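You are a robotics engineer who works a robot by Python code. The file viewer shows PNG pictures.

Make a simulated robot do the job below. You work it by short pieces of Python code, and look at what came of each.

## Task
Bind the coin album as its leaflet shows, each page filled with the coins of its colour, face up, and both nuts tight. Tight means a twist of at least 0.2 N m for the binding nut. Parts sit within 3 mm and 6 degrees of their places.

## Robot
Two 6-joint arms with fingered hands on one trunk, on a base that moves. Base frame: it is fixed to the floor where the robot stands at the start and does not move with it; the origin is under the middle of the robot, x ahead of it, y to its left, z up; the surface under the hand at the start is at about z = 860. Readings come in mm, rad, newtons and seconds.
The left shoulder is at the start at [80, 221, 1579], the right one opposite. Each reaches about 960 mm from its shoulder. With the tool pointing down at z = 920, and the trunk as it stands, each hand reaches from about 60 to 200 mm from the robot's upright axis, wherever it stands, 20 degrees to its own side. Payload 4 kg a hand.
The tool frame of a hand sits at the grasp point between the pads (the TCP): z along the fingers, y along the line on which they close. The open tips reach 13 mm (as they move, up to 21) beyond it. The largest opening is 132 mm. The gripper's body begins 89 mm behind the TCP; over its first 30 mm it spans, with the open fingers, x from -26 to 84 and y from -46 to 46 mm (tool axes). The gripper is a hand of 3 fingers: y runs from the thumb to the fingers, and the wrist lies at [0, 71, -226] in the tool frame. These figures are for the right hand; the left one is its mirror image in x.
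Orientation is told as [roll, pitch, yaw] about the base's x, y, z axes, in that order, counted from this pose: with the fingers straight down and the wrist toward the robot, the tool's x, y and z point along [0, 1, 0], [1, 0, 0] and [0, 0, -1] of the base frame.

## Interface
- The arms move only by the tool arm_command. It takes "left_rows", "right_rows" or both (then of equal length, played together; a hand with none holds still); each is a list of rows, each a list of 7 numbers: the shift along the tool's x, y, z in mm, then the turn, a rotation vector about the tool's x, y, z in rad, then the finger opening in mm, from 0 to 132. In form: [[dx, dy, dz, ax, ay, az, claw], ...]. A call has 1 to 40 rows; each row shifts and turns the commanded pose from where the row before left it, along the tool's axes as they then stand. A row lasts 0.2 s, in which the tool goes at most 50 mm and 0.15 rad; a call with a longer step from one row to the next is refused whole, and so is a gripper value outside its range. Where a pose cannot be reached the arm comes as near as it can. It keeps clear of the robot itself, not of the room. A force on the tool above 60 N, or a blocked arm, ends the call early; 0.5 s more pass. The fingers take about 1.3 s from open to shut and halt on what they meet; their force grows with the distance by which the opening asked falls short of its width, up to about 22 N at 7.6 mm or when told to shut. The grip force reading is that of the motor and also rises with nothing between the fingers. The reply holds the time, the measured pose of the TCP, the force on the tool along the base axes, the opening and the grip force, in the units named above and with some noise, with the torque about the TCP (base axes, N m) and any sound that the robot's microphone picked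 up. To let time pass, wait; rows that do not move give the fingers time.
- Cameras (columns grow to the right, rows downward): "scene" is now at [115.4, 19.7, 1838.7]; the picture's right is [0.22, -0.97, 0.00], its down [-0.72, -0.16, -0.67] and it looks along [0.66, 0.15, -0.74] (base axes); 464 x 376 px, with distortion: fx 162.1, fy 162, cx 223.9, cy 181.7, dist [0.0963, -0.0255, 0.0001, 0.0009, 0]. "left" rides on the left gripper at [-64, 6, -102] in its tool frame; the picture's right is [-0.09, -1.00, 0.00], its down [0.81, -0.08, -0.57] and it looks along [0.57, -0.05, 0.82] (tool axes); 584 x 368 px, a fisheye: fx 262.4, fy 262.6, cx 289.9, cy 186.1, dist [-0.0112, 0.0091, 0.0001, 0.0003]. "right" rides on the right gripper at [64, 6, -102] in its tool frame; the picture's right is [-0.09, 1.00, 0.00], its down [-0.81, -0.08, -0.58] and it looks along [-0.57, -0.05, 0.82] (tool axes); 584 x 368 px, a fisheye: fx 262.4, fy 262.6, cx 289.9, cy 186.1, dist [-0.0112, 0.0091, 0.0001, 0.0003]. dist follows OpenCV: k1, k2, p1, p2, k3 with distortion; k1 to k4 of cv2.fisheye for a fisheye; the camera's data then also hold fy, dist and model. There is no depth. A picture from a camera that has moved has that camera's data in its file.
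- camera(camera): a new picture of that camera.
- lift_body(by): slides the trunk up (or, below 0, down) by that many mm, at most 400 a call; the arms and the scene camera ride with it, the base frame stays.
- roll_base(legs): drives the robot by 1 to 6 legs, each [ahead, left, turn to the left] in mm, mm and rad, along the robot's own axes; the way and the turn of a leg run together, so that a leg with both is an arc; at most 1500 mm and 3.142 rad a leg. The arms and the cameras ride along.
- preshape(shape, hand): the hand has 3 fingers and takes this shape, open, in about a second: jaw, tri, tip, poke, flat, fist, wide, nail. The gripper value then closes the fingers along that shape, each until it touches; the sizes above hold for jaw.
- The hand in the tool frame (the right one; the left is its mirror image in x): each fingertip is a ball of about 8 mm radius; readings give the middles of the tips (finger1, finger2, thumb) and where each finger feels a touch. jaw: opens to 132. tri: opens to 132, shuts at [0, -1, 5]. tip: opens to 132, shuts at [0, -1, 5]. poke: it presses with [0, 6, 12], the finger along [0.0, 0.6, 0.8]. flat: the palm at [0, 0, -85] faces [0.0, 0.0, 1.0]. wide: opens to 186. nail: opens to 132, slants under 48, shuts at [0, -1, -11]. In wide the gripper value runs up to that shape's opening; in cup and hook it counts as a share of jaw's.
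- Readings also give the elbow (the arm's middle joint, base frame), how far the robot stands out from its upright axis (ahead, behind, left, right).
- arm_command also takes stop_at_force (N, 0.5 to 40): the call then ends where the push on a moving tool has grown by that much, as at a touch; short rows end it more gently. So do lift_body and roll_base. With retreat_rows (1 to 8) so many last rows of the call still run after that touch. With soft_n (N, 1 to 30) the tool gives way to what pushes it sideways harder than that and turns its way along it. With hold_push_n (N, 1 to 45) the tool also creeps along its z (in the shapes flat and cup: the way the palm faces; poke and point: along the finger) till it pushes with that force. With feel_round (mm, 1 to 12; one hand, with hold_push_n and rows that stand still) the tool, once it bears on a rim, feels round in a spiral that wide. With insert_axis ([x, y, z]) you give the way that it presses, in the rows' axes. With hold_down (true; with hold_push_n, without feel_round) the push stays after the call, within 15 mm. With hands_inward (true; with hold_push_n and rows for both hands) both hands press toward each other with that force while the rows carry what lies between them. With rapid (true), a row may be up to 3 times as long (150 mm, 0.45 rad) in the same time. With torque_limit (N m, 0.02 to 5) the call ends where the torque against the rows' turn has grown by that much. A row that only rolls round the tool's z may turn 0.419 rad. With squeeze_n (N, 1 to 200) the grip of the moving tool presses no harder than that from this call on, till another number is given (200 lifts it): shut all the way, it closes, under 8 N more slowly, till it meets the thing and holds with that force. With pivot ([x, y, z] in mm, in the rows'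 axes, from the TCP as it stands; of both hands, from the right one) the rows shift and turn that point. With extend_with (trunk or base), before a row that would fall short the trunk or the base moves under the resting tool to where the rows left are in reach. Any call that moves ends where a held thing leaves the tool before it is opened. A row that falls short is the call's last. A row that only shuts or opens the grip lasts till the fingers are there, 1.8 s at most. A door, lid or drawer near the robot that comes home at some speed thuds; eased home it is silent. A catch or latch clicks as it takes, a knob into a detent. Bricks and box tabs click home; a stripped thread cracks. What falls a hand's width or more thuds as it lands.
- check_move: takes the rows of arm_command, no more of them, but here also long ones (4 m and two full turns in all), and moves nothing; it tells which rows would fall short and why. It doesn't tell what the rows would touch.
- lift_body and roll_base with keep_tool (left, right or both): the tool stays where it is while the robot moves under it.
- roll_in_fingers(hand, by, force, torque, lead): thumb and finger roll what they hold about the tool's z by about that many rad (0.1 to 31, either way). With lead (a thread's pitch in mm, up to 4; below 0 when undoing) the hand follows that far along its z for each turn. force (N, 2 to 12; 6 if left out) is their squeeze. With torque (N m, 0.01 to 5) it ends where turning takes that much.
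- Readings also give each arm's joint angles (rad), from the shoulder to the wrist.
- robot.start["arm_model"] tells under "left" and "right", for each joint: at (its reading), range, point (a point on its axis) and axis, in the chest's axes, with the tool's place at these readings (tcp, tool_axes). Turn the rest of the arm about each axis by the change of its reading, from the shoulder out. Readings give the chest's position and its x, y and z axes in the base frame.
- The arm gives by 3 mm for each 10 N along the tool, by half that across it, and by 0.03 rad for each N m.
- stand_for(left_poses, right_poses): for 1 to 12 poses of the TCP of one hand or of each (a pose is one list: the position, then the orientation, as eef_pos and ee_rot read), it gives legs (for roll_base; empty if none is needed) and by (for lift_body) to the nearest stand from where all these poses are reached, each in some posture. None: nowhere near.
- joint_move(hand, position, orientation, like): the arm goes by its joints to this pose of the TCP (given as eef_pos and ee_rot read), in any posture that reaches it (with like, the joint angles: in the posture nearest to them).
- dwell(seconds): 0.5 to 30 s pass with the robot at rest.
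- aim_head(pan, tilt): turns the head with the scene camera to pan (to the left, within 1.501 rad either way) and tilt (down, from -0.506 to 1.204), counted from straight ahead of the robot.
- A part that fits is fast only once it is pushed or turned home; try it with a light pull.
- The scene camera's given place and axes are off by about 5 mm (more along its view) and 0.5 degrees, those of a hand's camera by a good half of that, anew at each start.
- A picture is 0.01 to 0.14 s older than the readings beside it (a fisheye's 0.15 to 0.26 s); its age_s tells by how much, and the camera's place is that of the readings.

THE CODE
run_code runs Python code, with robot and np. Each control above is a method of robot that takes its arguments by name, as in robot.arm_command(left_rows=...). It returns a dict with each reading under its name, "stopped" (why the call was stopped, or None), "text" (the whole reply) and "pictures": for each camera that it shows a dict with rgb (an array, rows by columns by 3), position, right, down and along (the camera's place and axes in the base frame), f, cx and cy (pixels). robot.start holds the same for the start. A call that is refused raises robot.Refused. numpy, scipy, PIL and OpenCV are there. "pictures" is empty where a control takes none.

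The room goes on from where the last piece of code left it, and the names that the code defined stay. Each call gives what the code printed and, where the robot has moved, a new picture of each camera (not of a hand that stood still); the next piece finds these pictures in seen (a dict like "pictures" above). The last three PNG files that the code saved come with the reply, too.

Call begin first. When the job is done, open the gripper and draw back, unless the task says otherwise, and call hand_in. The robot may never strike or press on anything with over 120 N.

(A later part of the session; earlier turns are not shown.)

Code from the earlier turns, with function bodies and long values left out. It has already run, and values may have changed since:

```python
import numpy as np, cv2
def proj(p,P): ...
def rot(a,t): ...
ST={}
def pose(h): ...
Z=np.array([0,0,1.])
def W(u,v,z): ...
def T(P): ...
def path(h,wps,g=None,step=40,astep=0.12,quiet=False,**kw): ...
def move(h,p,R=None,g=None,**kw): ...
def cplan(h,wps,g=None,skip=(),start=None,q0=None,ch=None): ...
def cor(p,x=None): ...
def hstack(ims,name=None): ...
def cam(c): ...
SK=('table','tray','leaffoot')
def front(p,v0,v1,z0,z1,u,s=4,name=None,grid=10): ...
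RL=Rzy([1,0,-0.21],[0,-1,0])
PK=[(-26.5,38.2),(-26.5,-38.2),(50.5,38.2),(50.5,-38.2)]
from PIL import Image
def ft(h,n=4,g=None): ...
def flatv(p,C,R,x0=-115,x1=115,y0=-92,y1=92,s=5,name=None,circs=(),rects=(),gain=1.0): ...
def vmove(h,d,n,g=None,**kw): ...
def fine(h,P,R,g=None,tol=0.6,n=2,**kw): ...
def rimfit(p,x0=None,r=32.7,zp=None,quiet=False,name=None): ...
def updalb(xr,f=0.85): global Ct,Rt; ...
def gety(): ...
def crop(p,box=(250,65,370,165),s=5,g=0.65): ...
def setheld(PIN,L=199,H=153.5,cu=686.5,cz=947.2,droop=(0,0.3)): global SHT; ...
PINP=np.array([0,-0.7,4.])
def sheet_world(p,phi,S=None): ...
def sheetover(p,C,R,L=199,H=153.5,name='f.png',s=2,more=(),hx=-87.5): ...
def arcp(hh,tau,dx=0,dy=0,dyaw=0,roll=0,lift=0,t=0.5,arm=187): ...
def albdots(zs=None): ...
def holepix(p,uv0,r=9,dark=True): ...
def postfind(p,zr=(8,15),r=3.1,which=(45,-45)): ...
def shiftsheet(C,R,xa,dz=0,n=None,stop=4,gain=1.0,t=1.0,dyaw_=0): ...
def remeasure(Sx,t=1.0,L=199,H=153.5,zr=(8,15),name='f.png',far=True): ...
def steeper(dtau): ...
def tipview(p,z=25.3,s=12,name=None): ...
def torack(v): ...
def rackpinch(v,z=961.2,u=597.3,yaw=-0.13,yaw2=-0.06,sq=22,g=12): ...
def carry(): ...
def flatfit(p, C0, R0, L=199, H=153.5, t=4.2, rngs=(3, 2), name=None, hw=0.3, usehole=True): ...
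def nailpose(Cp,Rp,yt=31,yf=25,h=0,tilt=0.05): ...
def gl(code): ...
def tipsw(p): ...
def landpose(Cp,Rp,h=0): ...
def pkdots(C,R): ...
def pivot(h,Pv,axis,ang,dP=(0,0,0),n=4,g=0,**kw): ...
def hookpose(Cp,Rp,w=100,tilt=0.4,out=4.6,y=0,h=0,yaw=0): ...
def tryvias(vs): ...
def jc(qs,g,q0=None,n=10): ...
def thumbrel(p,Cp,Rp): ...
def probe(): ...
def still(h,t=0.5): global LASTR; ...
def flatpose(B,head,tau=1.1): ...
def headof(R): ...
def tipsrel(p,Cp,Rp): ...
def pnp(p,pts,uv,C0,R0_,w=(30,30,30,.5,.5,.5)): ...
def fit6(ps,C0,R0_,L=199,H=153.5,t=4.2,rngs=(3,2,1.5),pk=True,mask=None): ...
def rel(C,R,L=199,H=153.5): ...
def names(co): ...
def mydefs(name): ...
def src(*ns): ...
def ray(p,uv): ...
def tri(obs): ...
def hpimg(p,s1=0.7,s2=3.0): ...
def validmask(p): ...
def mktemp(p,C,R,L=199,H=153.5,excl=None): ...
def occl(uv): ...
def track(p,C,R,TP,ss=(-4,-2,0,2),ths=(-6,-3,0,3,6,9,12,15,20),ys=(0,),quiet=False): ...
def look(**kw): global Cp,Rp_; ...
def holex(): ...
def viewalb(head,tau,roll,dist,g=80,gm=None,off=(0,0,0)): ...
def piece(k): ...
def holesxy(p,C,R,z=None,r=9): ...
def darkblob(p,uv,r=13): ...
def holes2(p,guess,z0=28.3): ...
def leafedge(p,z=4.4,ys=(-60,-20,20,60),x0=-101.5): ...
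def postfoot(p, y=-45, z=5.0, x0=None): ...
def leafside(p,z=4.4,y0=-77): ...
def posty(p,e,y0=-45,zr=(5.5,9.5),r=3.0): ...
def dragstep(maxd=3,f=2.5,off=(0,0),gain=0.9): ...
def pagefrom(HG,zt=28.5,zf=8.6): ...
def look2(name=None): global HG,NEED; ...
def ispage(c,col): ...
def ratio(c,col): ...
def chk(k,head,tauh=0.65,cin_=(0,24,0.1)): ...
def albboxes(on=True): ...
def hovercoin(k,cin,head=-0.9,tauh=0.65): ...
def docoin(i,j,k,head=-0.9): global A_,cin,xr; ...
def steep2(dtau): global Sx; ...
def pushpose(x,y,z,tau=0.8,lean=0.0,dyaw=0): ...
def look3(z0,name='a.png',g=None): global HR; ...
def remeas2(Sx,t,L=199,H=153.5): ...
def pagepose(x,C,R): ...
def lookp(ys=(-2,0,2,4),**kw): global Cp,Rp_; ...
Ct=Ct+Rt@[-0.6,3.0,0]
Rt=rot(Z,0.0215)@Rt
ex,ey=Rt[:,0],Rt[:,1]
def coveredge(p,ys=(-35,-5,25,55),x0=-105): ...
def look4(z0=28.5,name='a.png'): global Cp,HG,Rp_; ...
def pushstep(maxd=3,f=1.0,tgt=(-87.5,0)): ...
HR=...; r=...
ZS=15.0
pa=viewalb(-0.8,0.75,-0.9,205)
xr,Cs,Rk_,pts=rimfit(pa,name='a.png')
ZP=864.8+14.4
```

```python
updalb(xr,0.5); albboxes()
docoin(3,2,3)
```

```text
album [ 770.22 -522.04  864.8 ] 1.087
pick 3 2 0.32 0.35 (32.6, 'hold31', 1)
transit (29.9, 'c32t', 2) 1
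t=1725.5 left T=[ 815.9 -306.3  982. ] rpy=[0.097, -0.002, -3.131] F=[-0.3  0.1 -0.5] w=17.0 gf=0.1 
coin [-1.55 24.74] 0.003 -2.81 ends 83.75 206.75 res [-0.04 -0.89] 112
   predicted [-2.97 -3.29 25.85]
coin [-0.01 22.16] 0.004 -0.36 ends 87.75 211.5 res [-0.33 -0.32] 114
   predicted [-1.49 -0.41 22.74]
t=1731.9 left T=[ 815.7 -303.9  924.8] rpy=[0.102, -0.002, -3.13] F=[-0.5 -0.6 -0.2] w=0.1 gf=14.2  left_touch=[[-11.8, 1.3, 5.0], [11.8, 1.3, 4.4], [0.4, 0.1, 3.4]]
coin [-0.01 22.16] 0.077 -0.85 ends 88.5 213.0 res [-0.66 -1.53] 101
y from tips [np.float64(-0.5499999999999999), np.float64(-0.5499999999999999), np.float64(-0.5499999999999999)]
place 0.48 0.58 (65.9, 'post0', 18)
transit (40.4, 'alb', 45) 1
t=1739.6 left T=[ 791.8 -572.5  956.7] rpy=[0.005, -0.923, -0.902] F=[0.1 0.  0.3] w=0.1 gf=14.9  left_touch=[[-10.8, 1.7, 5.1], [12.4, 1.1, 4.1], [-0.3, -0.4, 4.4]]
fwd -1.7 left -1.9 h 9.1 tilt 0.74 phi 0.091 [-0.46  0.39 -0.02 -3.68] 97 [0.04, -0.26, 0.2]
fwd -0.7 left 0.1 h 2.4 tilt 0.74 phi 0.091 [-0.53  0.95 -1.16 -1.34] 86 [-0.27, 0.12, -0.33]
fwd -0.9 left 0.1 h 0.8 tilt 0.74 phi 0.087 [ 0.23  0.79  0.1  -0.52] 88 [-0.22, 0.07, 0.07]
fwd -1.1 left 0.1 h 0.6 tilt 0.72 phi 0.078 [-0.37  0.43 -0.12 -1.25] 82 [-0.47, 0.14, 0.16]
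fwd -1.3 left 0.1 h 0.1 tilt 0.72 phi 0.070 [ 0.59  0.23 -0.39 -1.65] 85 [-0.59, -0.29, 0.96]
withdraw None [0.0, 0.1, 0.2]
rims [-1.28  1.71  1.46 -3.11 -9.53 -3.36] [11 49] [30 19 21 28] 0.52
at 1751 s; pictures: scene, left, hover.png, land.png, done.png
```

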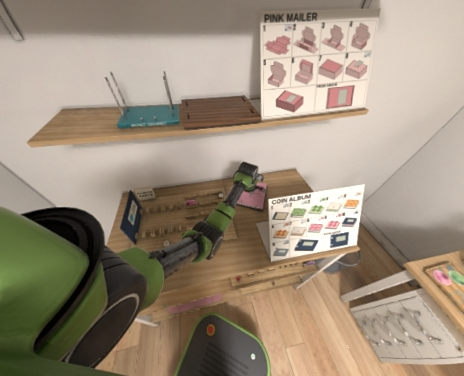

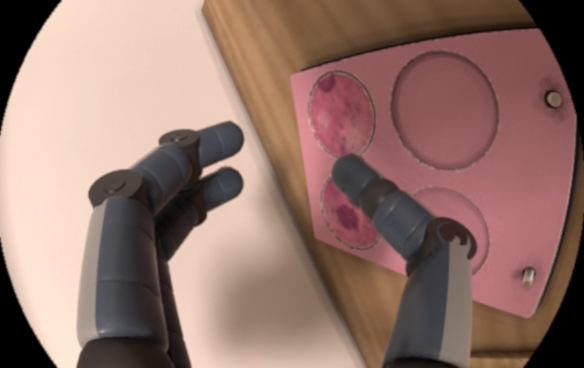

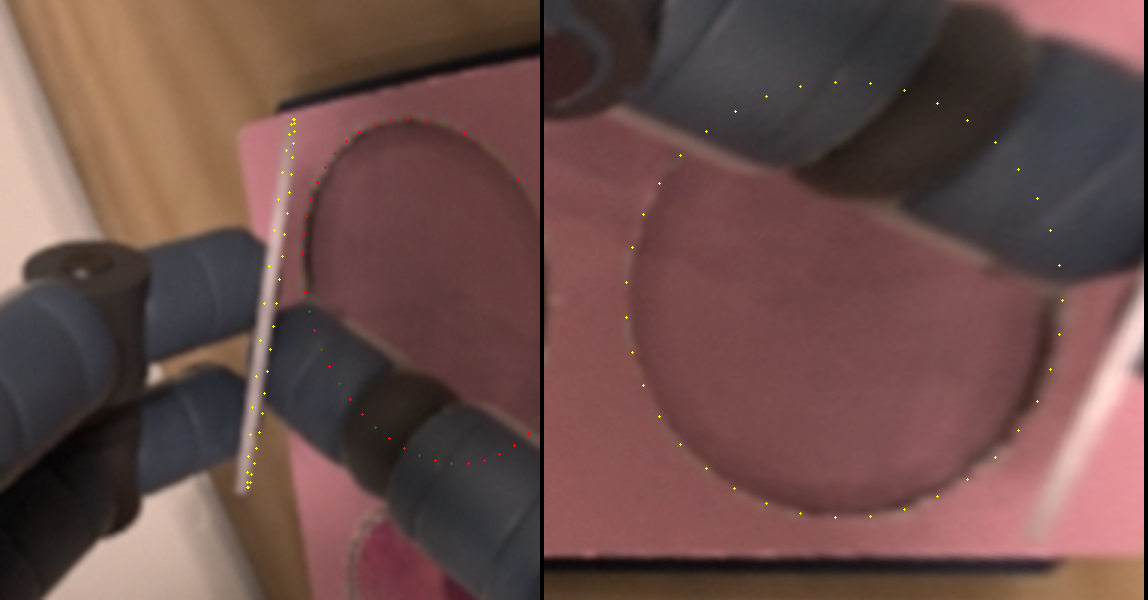

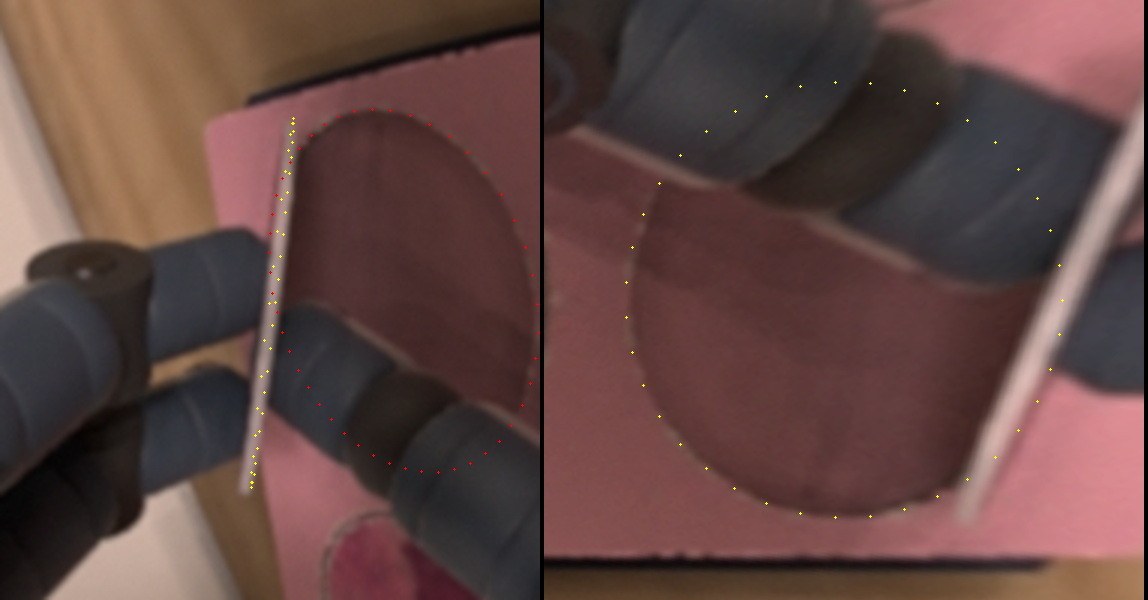

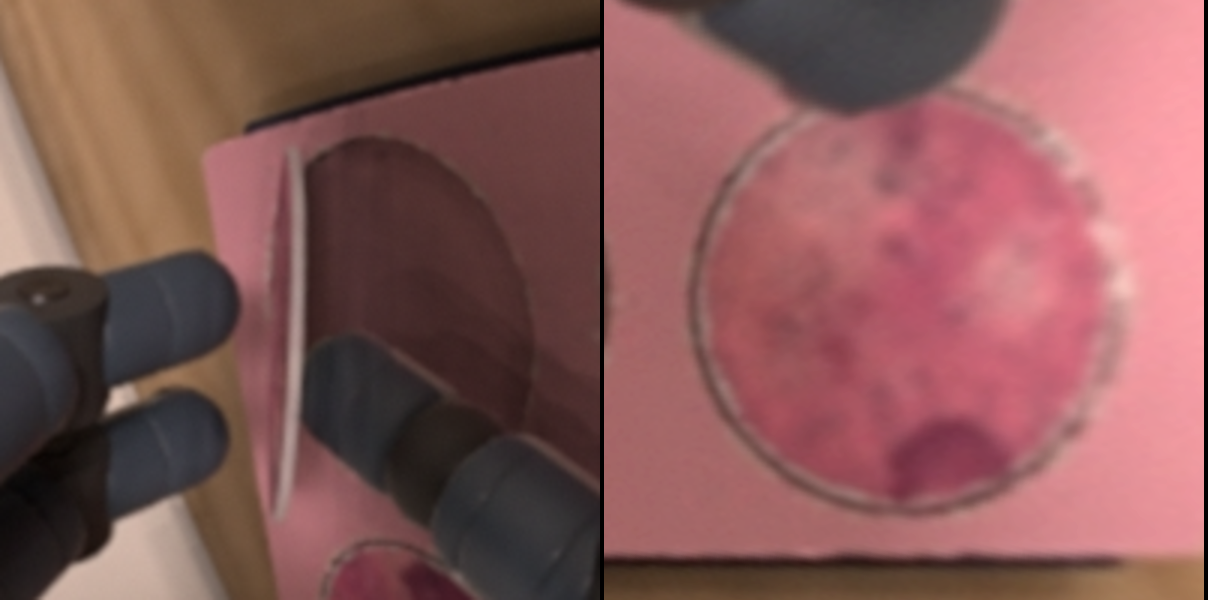

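```python
updalb(xr,0.4); albboxes()
docoin(0,1,1)
```

```text
album [ 770.08 -521.2   864.8 ] 1.086
pick 0 1 0.3 0.35 (32.8, 'hold00', 1)
transit (26.9, 'c01t', 1) 1
t=1756.0 left T=[ 612.8 -231.5  981.8] rpy=[0.098, -0.007, -3.136] F=[-1.   0.6  0.1] w=17.8 gf=0.0 
coin [-1.9  26.76] 0.009 -1.17 ends 81.5 202.75 res [ 0.43 -0.35] 110
   predicted [-0.97 -2.49 26.87]
coin [-0.17 24.77] 0.007 -0.04 ends 85.5 208.25 res [ 0.47 -0.73] 111
   predicted [ 0.18 -0.61 25.46]
t=1762.3 left T=[ 611.6 -227.7  926.5] rpy=[0.099, -0.002, -3.126] F=[-0.3  0.7  0.4] w=0.0 gf=15.2  left_touch=[[-11.1, 0.0, 4.9], [11.8, 1.4, 6.1], [-0.1, -0.6, 2.9]]
coin [-0.17 24.77] 0.084 -1.14 ends 87.25 210.75 res [-0.89 -2.67] 111
y from tips [np.float64(-0.9), np.float64(-0.9), np.float64(-0.8750000000000001)]
place 0.31 0.4 (23.8, 'post1', 5)
transit (40.6, 'alb', 45) 1
t=1770.0 left T=[ 721.4 -533.6  957.2] rpy=[-0.001, -0.919, -0.901] F=[0.3 0.4 0.6] w=0.0 gf=15.2  left_touch=[[-11.2, -0.1, 3.8], [11.4, 1.4, 4.1], [0.1, -1.2, 4.7]]
fwd -2.7 left -1.7 h 11.0 tilt 0.75 phi 0.097 [ 0.66 -0.39 -0.16 -4.12] 46 [-0.07, -0.28, -0.58]
fwd -1.7 left -0.2 h 1.6 tilt 0.76 phi 0.110 [-0.31 -0.62 -0.04 -3.21] 46 [0.04, -0.16, -0.47]
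fwd -0.9 left -0.1 h 1.0 tilt 0.76 phi 0.110 [ 0.43 -0.88 -0.88 -3.97] 47 [-0.55, 0.43, 0.96]
fwd -0.9 left 0.0 h 0.7 tilt 0.74 phi 0.084 [ 1.38 -0.13  0.97 -4.33] 48 [-1.29, 0.39, 1.71]
fwd -0.8 left 0.3 h 0.6 tilt 0.72 phi 0.068 [ 0.68 -1.43 -0.13 -4.92] 49 [-2.49, 0.08, 2.35]
withdraw None [0.3, 0.6, 0.8]
rims [-0.3   0.12 -0.85 -3.32 -2.14 -2.42] [27] [30  0 28 30] 0.31
at 1782 s; pictures: scene, left, hover.png, land.png, done.png
```

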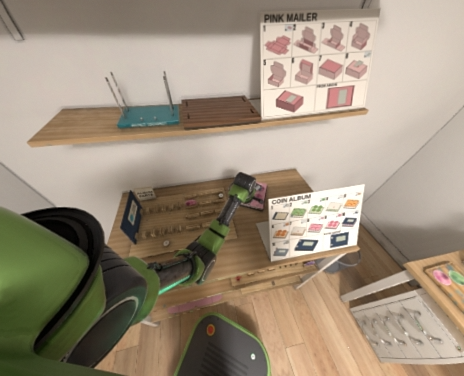

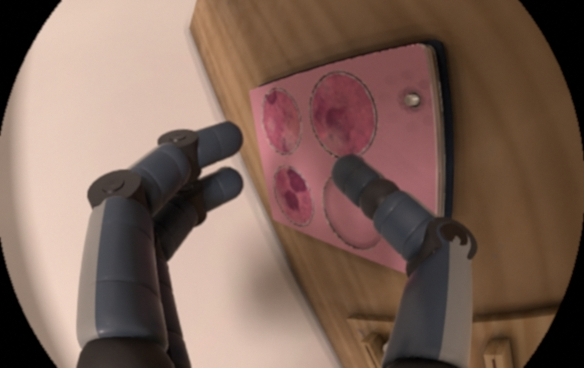

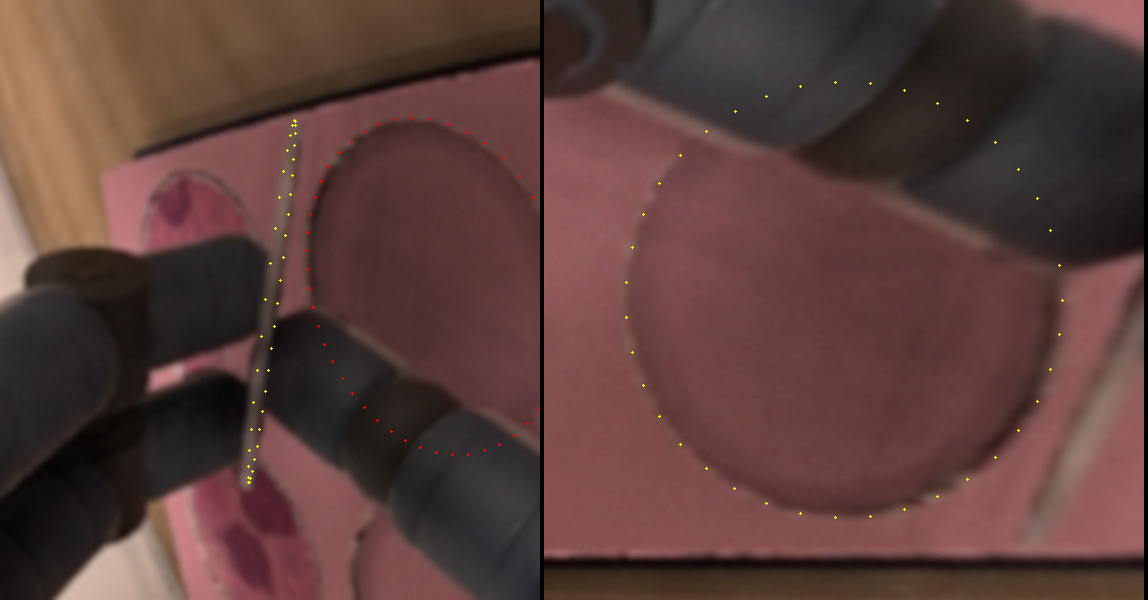

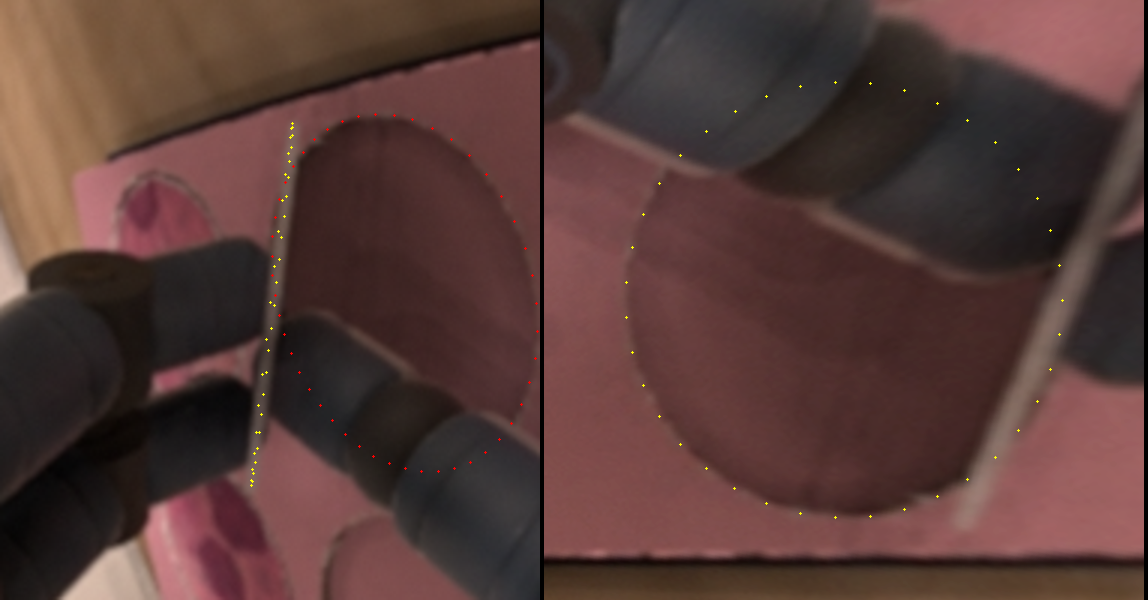

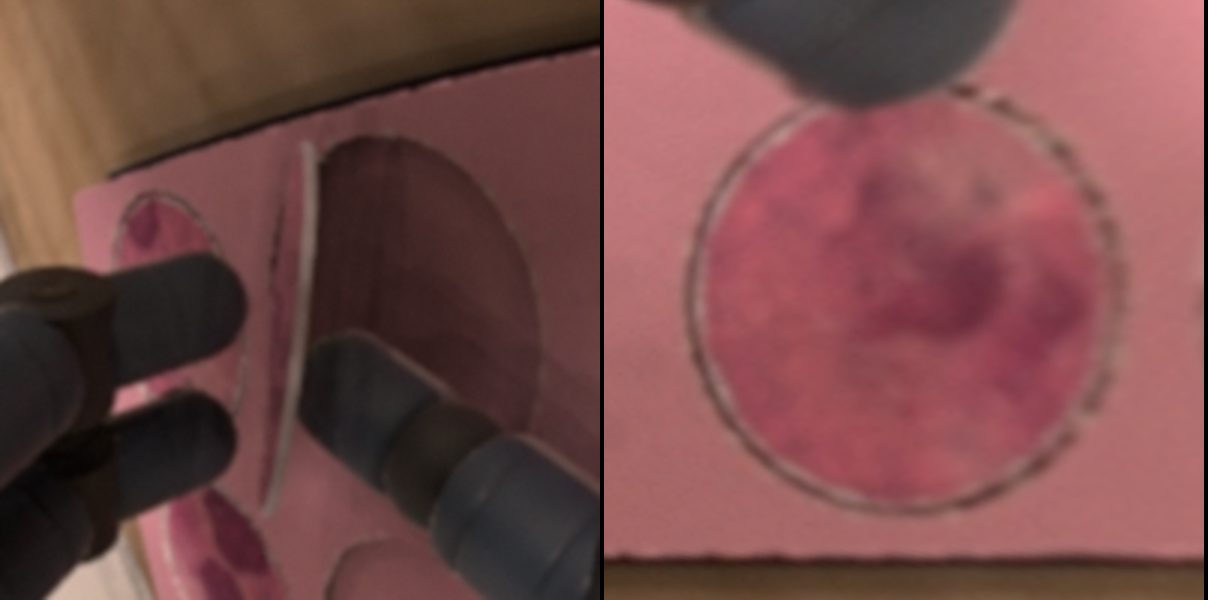

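```python
updalb(xr,0.4); albboxes()
docoin(2,0,0,head=-1.02)
```

```text
album [ 770.  -521.1  864.8] 1.085
pick 2 0 0.06 0.1 (29.4, 'rack', 9)
transit (35.7, 'c20t', 0) 1
t=1787.6 left T=[ 744.4 -151.4  984. ] rpy=[-0.079, 0.002, -3.103] F=[-0.  -1.2  0.6] w=17.2 gf=0.0 
coin [-1.62 27.8 ] 0.028 -2.14 ends 81.75 202.5 res [ 0.6  -0.74] 109
   predicted [-0.21 -3.43 27.91]
coin [-0.46 25.16] 0.029 0.19 ends 84.5 207.5 res [ 0.88 -0.92] 111
   predicted [ 1.55  0.37 25.38]
coin [-1.66 22.53] 0.029 -1.01 ends 84.0 208.25 res [ 0.35 -0.1 ] 114
   predicted [-0.08 -0.79 22.01]
t=1795.1 left T=[ 747.4 -152.8  925.4] rpy=[-0.08, -0.004, -3.11] F=[-0.1 -0.2 -0.1] w=0.0 gf=15.0  left_touch=[[-10.8, 1.8, 5.0], [12.3, 2.2, 5.1], [-0.3, 1.6, 3.8]]
coin [-1.66 22.53] 0.08 0.26 ends 84.75 210.75 res [-0.54 -2.35] 113
y from tips [np.float64(0.2499999999999999), np.float64(0.2499999999999999), np.float64(0.32500000000000007)]
place 0.28 0.37 (20.9, 'post0', 5)
transit (39.5, 'alb', 45) 1
t=1803.6 left T=[ 761.3 -467.6  960.5] rpy=[0.0, -0.921, -1.02] F=[ 0.4 -0.6  1.6] w=0.0 gf=15.5  left_touch=[[-10.4, 1.9, 3.7], [12.6, 2.2, 5.7], [-1.1, 0.0, 4.2]]
fwd -2.8 left 1.0 h 7.0 tilt 0.73 phi 0.076 [ 0.34 -1.03 -0.42  6.67] 18 [0.21, 0.24, 0.35]
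fwd -2.5 left 0.1 h 3.0 tilt 0.73 phi 0.078 [ 0.93 -0.01 -0.81  6.95] 16 [-0.12, 0.14, 0.17]
fwd -1.7 left -0.3 h 0.7 tilt 0.73 phi 0.079 [ 0.75 -0.65 -0.97  3.79] 18 [-0.01, -0.08, 0.22]
fwd -1.9 left -1.2 h 0.5 tilt 0.73 phi 0.079 [ 0.12 -0.44 -0.69  6.33] 13 [0.19, -0.12, 0.16]
fwd -0.7 left 0.5 h -0.6 tilt 0.71 phi 0.058 [ 0.31 -0.44 -0.22  5.82] 15 [-0.37, -0.23, 0.37]
withdraw None [0.2, 0.3, -0.2]
rims [14.9  -0.01 -6.67  5.08  2.41  0.25] [] [30  0 25  7] 0.93
at 1815 s; pictures: scene, left, hover.png, land.png, done.png
```

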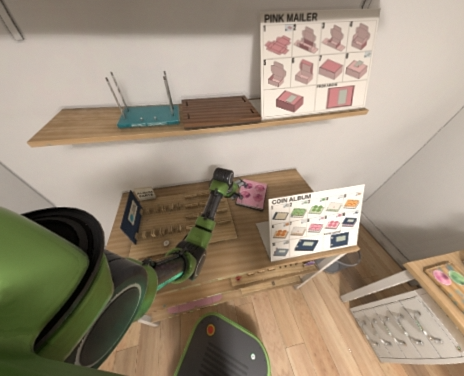

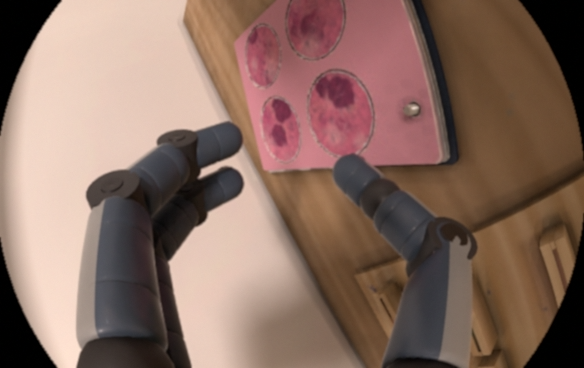

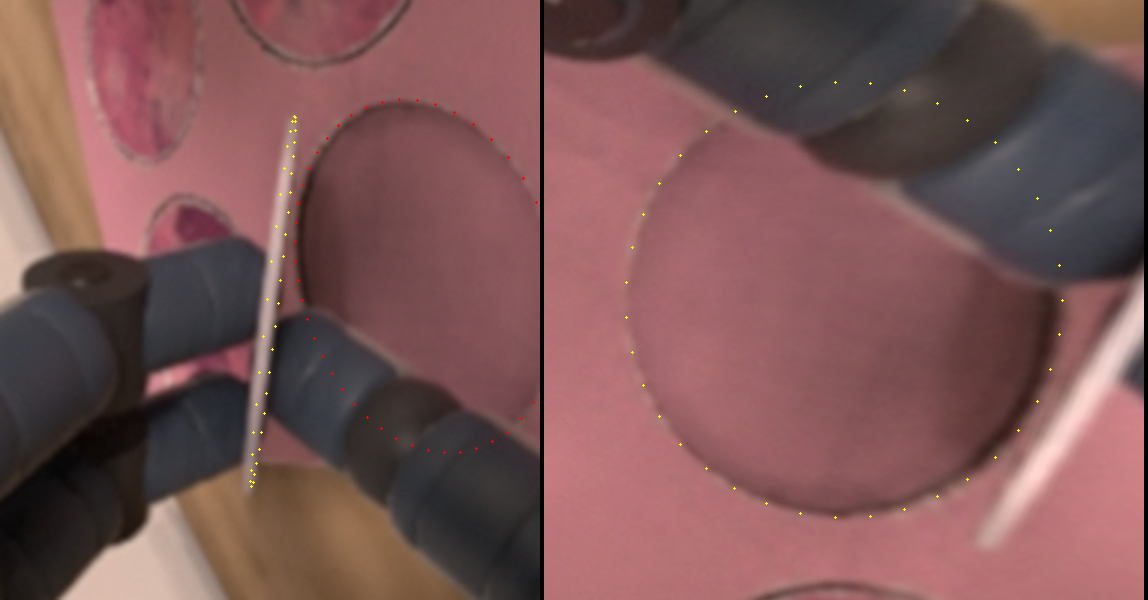

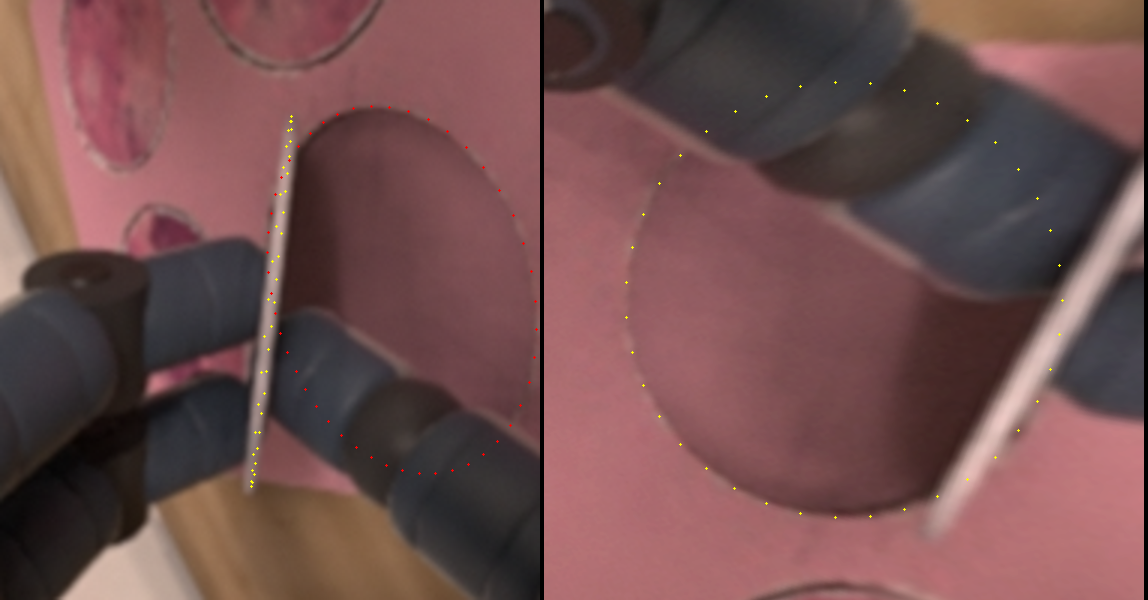

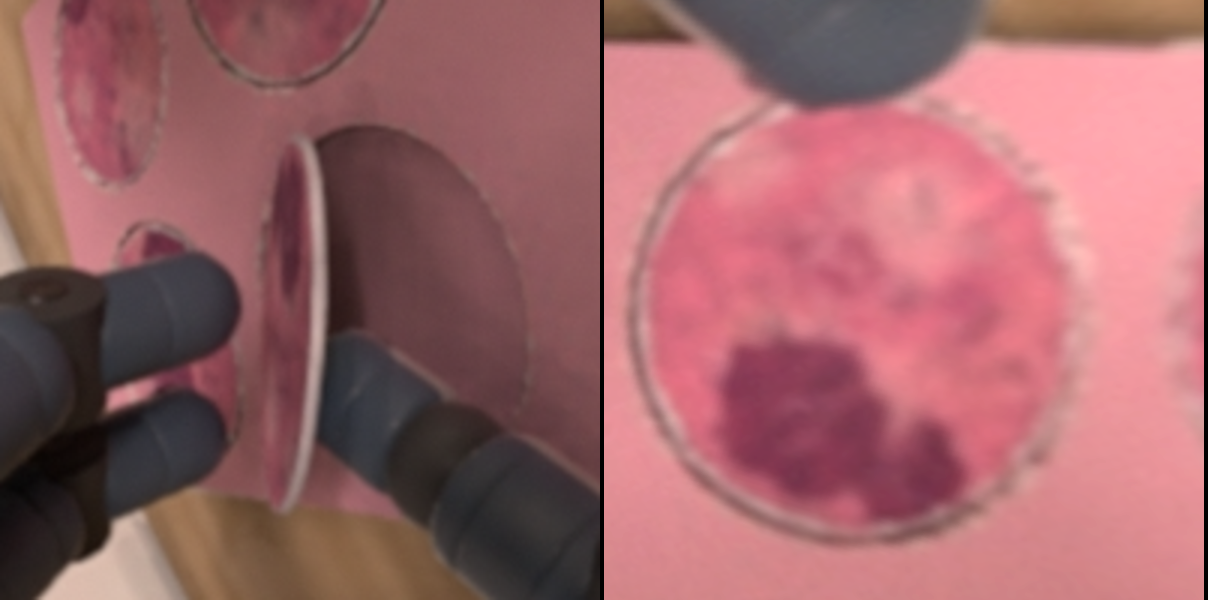

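```python
vmove('left',Z*20,1,g=60,quiet=True)
pa=viewalb(-0.8,0.75,-0.9,205); xr,Cs,Rk_,_=rimfit(pa)
pb=viewalb(-0.9,0.55,0.0,270)
hstack([flatv(p,Ct+Z*(ZP-864.8),Rt,-110,110,-88,88,s=4,gain=1.25) for p in (pa,pb)],'f.png'); tipview(pa,name='g.png')
import glob,os
print(sorted(os.listdir('.')))
```

```text
rims [ 1.37 -1.49  0.17 -3.56  0.34 -0.77] [] [29  0 23 27] 0.2
['.link', '.mark', '.new', '.shown', 'a.png', 'b.png', 'c.png', 'done.png', 'f.png', 'f0.png', 'f2.png', 'fit.png', 'g.png', 'hover.png', 'l.png', 'land.png', 'now.json', 'pick.png', 'pics', 'printed.txt', 'pv.png', 'pv0.png', 'r.png', 's.png', 'z.png']
at 1822 s; pictures: scene, left, f.png, g.png
```

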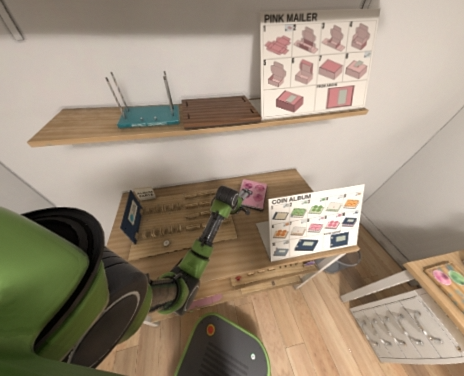

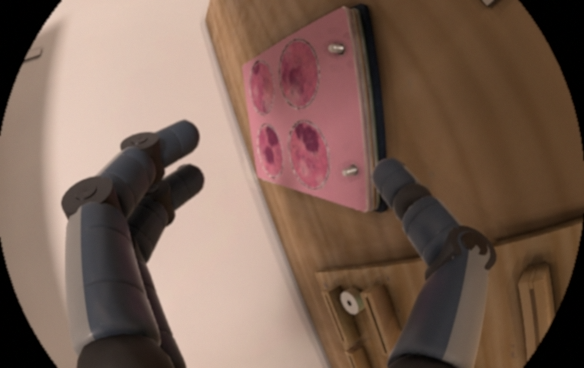

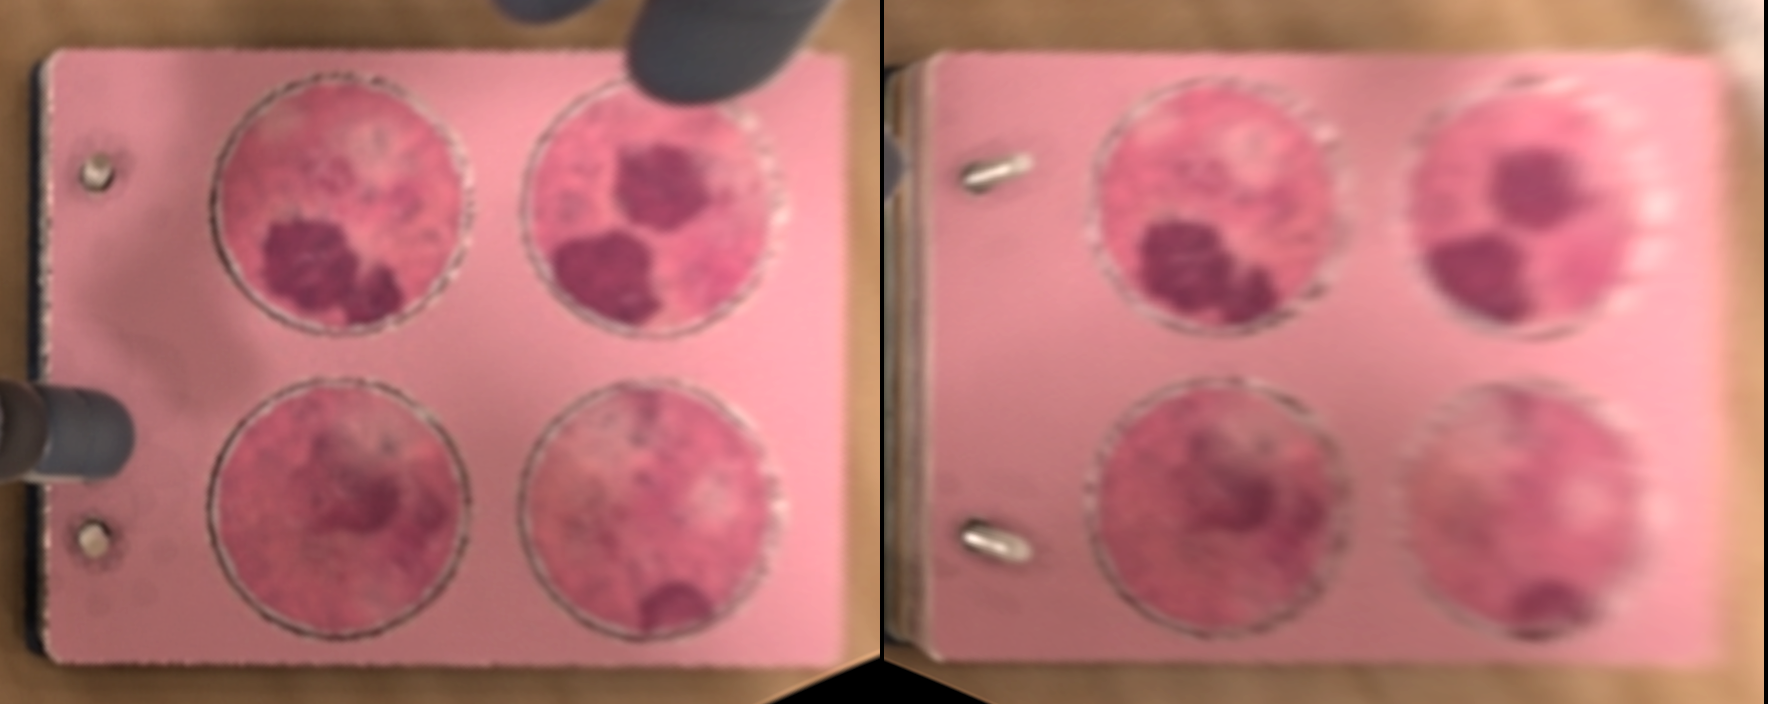

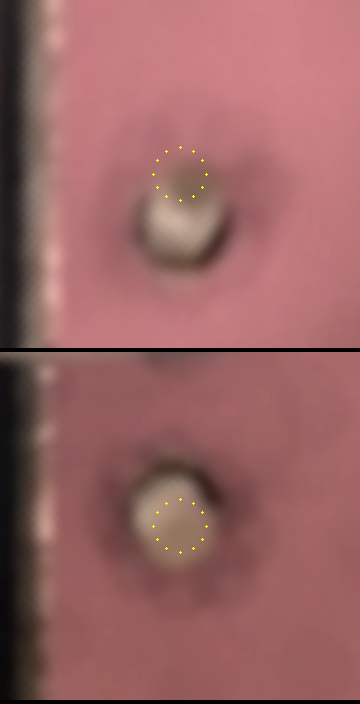

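```python
Ct=Ct+Rt@[0.3,-0.7,0]; ZS=14.6; ZP=864.8+ZS; albboxes()
pl=torack(120)
pr_=cam('right')
P=W(555,72,972); move('left',P,RL,g=14,quiet=True); fine('left',P,RL,14); pm=still('left')
print(T(cor(pm)['position']),T(cor(pl)['position']))
a=front(cor(pl),80,160,880,1045,581,s=6,name=None,grid=10); b=front(cor(pm),80,160,880,1045,581,s=6,name=None,grid=10)
hstack([a,b],'f.png');
Image.fromarray(pr_['rgb'][150:368,160:560][::-1,::-1]).resize((1400,763),Image.BICUBIC).save('r.png')
```

```text
chest 1449.7 None
(55.6, 'leaf13', 9)
t=1827.1 left T=[ 625.  -327.8 1119.9] rpy=[1.703, -0.996, -2.31] F=[0.3 1.  1.2] w=13.4 gf=0.1 
base [ -53.48 -159.95    0.35] None [565.0, 290.0, 306.0, 557.0]
transit (34.2, 'rack', 0) 1
t=1833.4 left T=[529.8 117.9 976.6] rpy=[1.364, 0.0, -1.574] F=[ 0.2 -0.3  0.2] w=11.6 gf=0.1 
[453.58 116.4  932.38]
[450.06  67.09 935.02] [453.58 116.4  932.38]
at 1839 s; pictures: scene, right, left, f.png, r.png
```

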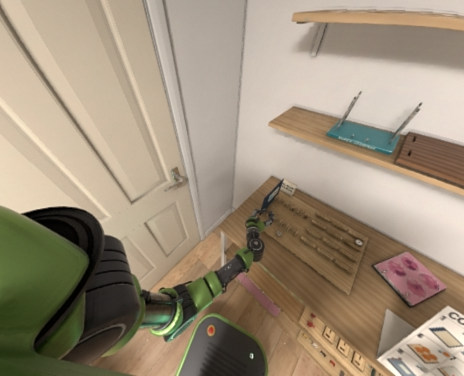

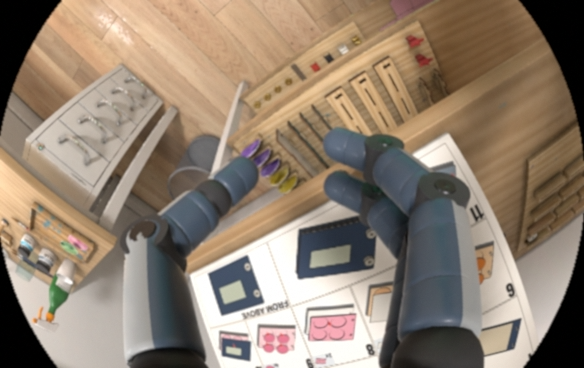

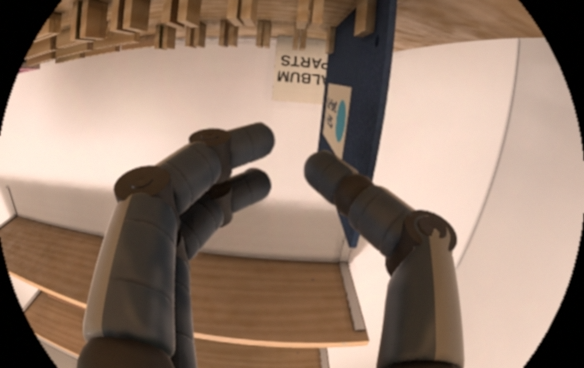

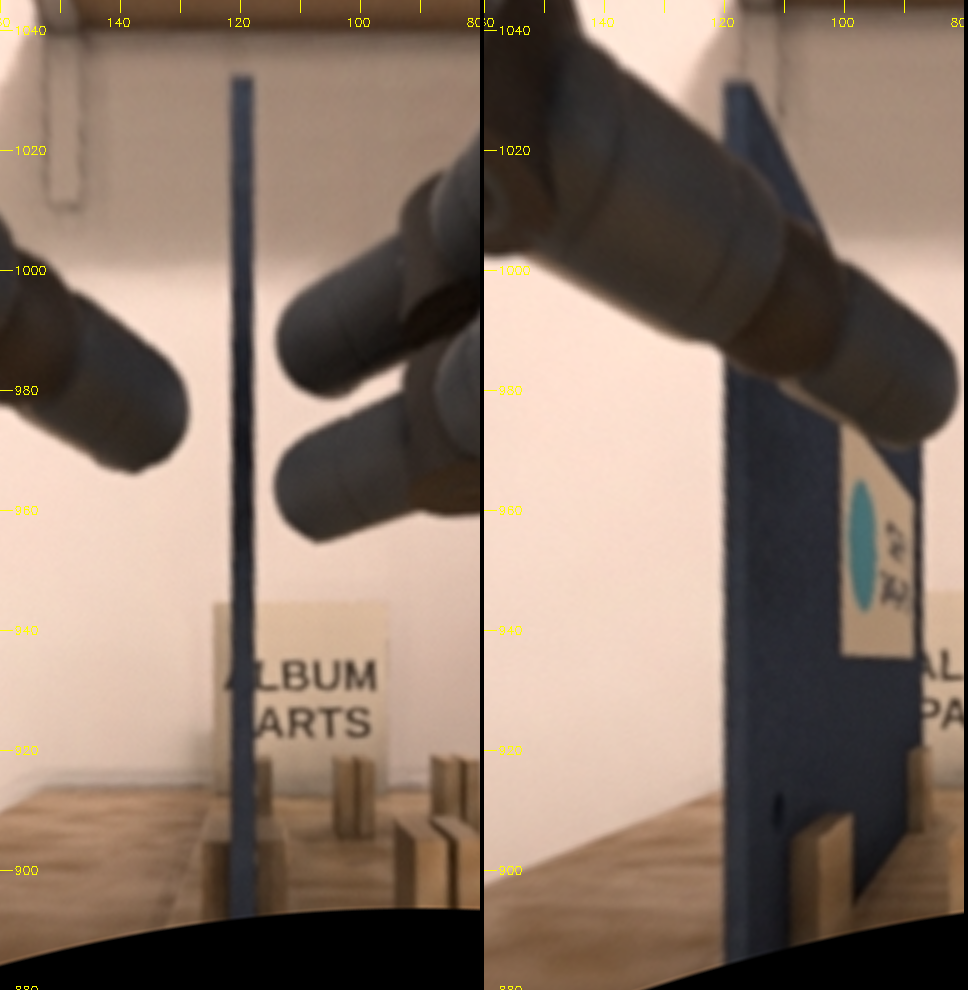

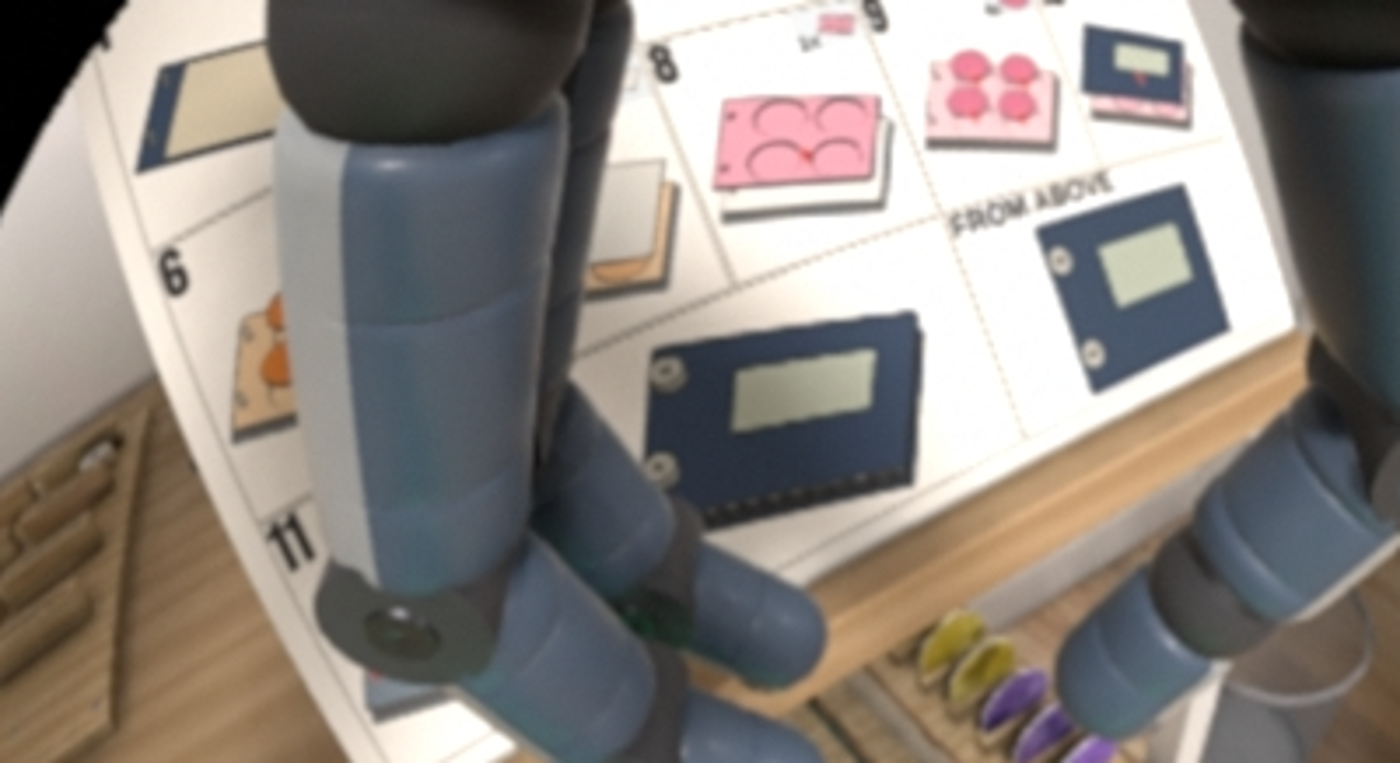

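```python
R=rot(Z,-0.05)@RL; P=W(600,119.6,965)-R@PINP
move('left',P-RL[:,2]*45,R,g=14,quiet=True); Fz=ft('left',4)[0]
p0=rackpinch(119.6,z=965,u=600,yaw=-0.05,yaw2=-0.05,sq=200,g=14)
p1=still('left'); PIN=pose('left'); print(ST['left_touch'],LASTR['left_mean force'])
r=vmove('left',Z*15,5,g=0,stop_at_force=6)
print('weight',ft('left',4)[0]-Fz); p2=cam('left')
hstack([crop(p,(170,20,410,320),2,0.9) for p in (p0,p1,p2)],'f.png');
```

```text
err [0.56 0.2  1.13]
t=1846.3 left T=[596.8 120.3 968.2] rpy=[1.366, 0.001, -1.62] F=[ 0.2 -0.3 -0.1] w=13.1 gf=0.0 
pinch at [600.78 120.92 967.29]
t=1848.4 left T=[596.9 120.2 967.9] rpy=[1.363, 0.0, -1.62] F=[0.5 0.  0.2] w=0.7 gf=21.8  left_touch=[[-12.0, 2.2, 4.5], [11.9, 2.0, 3.4], [0.3, -2.3, 2.9]]
[[-11.8, 6.8, 4.6], [12.0, 7.0, 5.2], [-0.4, -7.6, 3.5]]
t=1848.7 left T=[596.9 120.2 967.9] rpy=[1.363, 0.0, -1.62] F=[-0.1 -0.2  0.6] w=0.7 gf=21.9  left_touch=[[-12.8, 2.0, 5.9], [11.2, 2.5, 4.0], [0.5, -1.8, 3.9]]
[[-12.0, 1.9, 4.9], [12.0, 2.5, 4.7], [0.4, -1.3, 2.7]] [0.28, -0.17, 0.45]
t=1850.9 left T=[597.5 117.5 981. ] rpy=[1.359, -0.001, -1.62] F=[ 0.3 -0.7 -1.8] w=0.7 gf=22.0  left_touch=[[-12.3, 2.1, 5.4], [10.5, 2.0, 3.8], [0.3, -2.4, 2.9]]
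weight [ 0.1  -0.19 -0.75]
at 1853 s; pictures: scene, left, f.png
```

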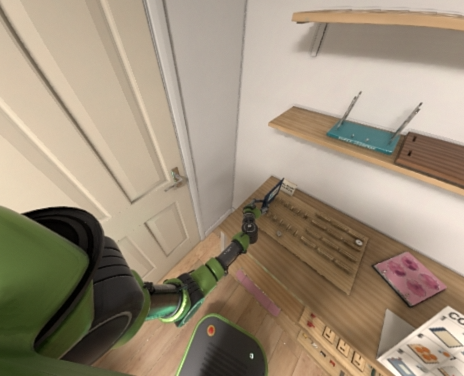

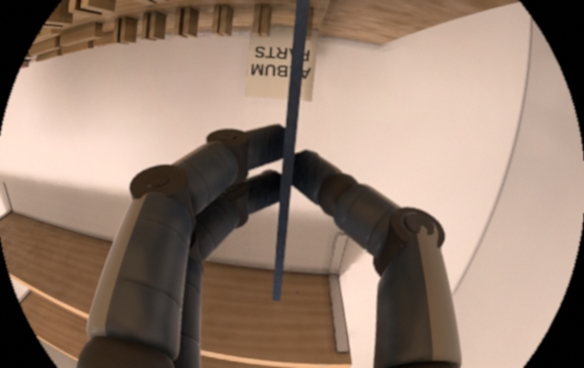

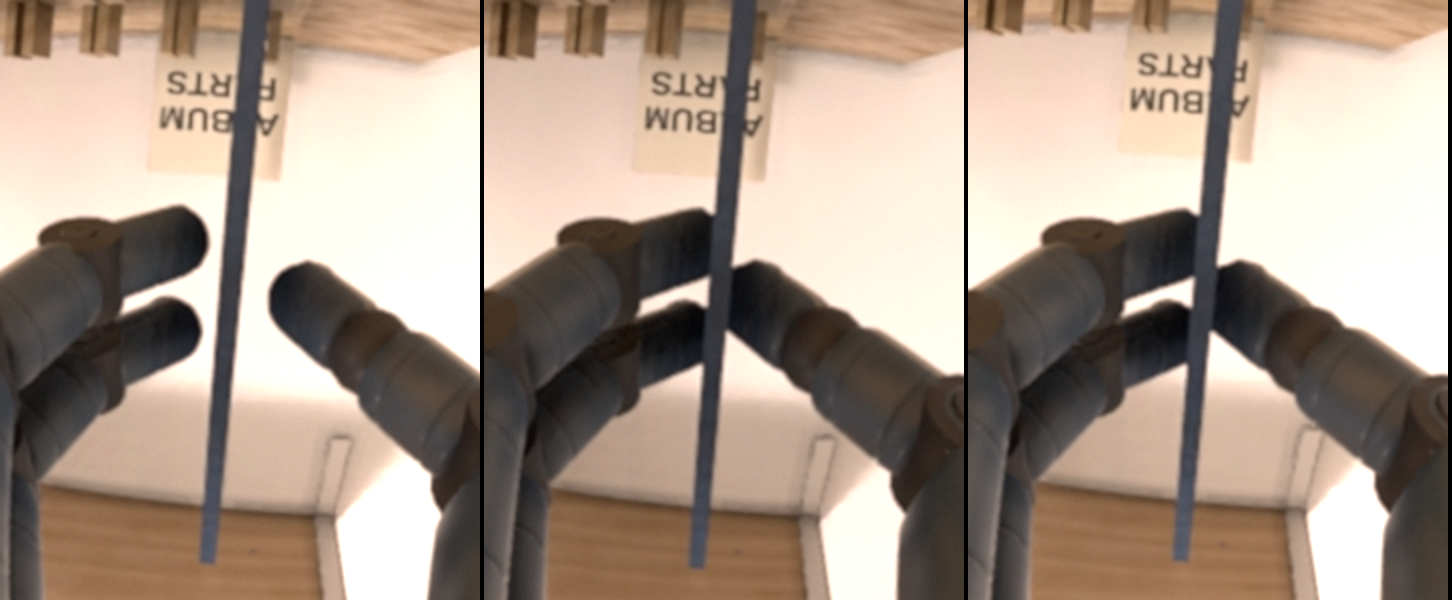

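```python
TC=4.0; CVR=dict(L=208,H=162)
pin=PIN[0]+PIN[1]@PINP; PIN=(pin-RL@PINP,RL)
setheld(PIN,cu=686.5,cz=951.2,droop=(0.06,),**CVR)
r=vmove('left',Z*208,12,g=0,stop_at_force=6); assert not r['stopped']
setheld(PIN,cu=686.5,cz=951.2,droop=(0,0.33),**CVR)
p1,p2=carry()
setheld(PIN,cu=686.5,cz=951.2,droop=(0.2,),**CVR)
DX=-22
P,Rr=arcp(84,0.18,lift=25,t=TC/2,dx=DX,arm=191.5)
wps=[(P+Z*50,Rr),(P,Rr)]; res=cplan('left',wps,g=2,skip=SK+('alb',)); print(T(P),res); assert res['clear'][0]>20
path('left',wps,g=0,step=20,astep=0.08); fine('left',P,Rr,0)
pl=still('left'); print(ST['left_touch'])
C,R=sheet_world(pl,0.17)
sheetover(pl,C-R[:,2]*TC/2,R,more=albdots(),**CVR);
```

```text
sheet in tool [ 2.06  0.   91.05]
t=1861.7 left T=[ 595.8  117.6 1189.9] rpy=[1.357, 0.0, -1.619] F=[-0.3  0.5 -1.6] w=1.2 gf=22.0  left_touch=[[-11.7, 1.7, 5.3], [12.2, 1.5, 4.1], [-0.3, -2.0, 3.8]]
sheet in tool [ 2.06  0.   91.05]
{'err': np.float64(0.0), 'margin': np.float64(0.47), 'clear': (31.3, 'rack', 78), 'q': array([-0.8 ,  0.54,  0.  ,  1.18,  0.11, -0.85, -0.14]), 'jump': np.float64(0.17)}
t=1868.1 left T=[ 650.2 -290.5 1090.2] rpy=[2.787, -1.568, 2.949] F=[ 0.1 -0.2 -0.3] w=0.9 gf=22.2  left_touch=[[-12.0, 2.7, 3.5], [11.2, 1.9, 2.9], [-0.6, -2.5, 4.5]]
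base [  57.79 -194.47   -0.63] None [562.0, 290.0, 298.0, 557.0]
[[-12.7, 1.6, 4.4], [10.6, 1.5, 3.1], [-0.2, -3.1, 4.9]]
sheet in tool [ 2.06  0.   91.05]
[ 691.07 -461.36  975.7 ] {'err': np.float64(0.0), 'margin': np.float64(0.37), 'clear': (42.4, 'leaf12', 9), 'q': array([-0.13,  0.02,  0.  ,  1.68,  0.01, -1.  ,  0.11]), 'jump': np.float64(0.09)}
t=1883.1 left T=[ 691.1 -460.9  977.9] rpy=[-0.386, -1.385, -0.299] F=[-0.9  0.1 -0.4] w=0.5 gf=21.5  left_touch=[[-11.7, 2.0, 4.0], [10.7, 2.1, 2.8], [-0.1, -2.8, 4.4]]
[[-11.4, 2.0, 3.7], [11.0, 2.1, 2.7], [0.1, -3.2, 5.5]]
at 1885 s; pictures: scene, right, left, f.png
```

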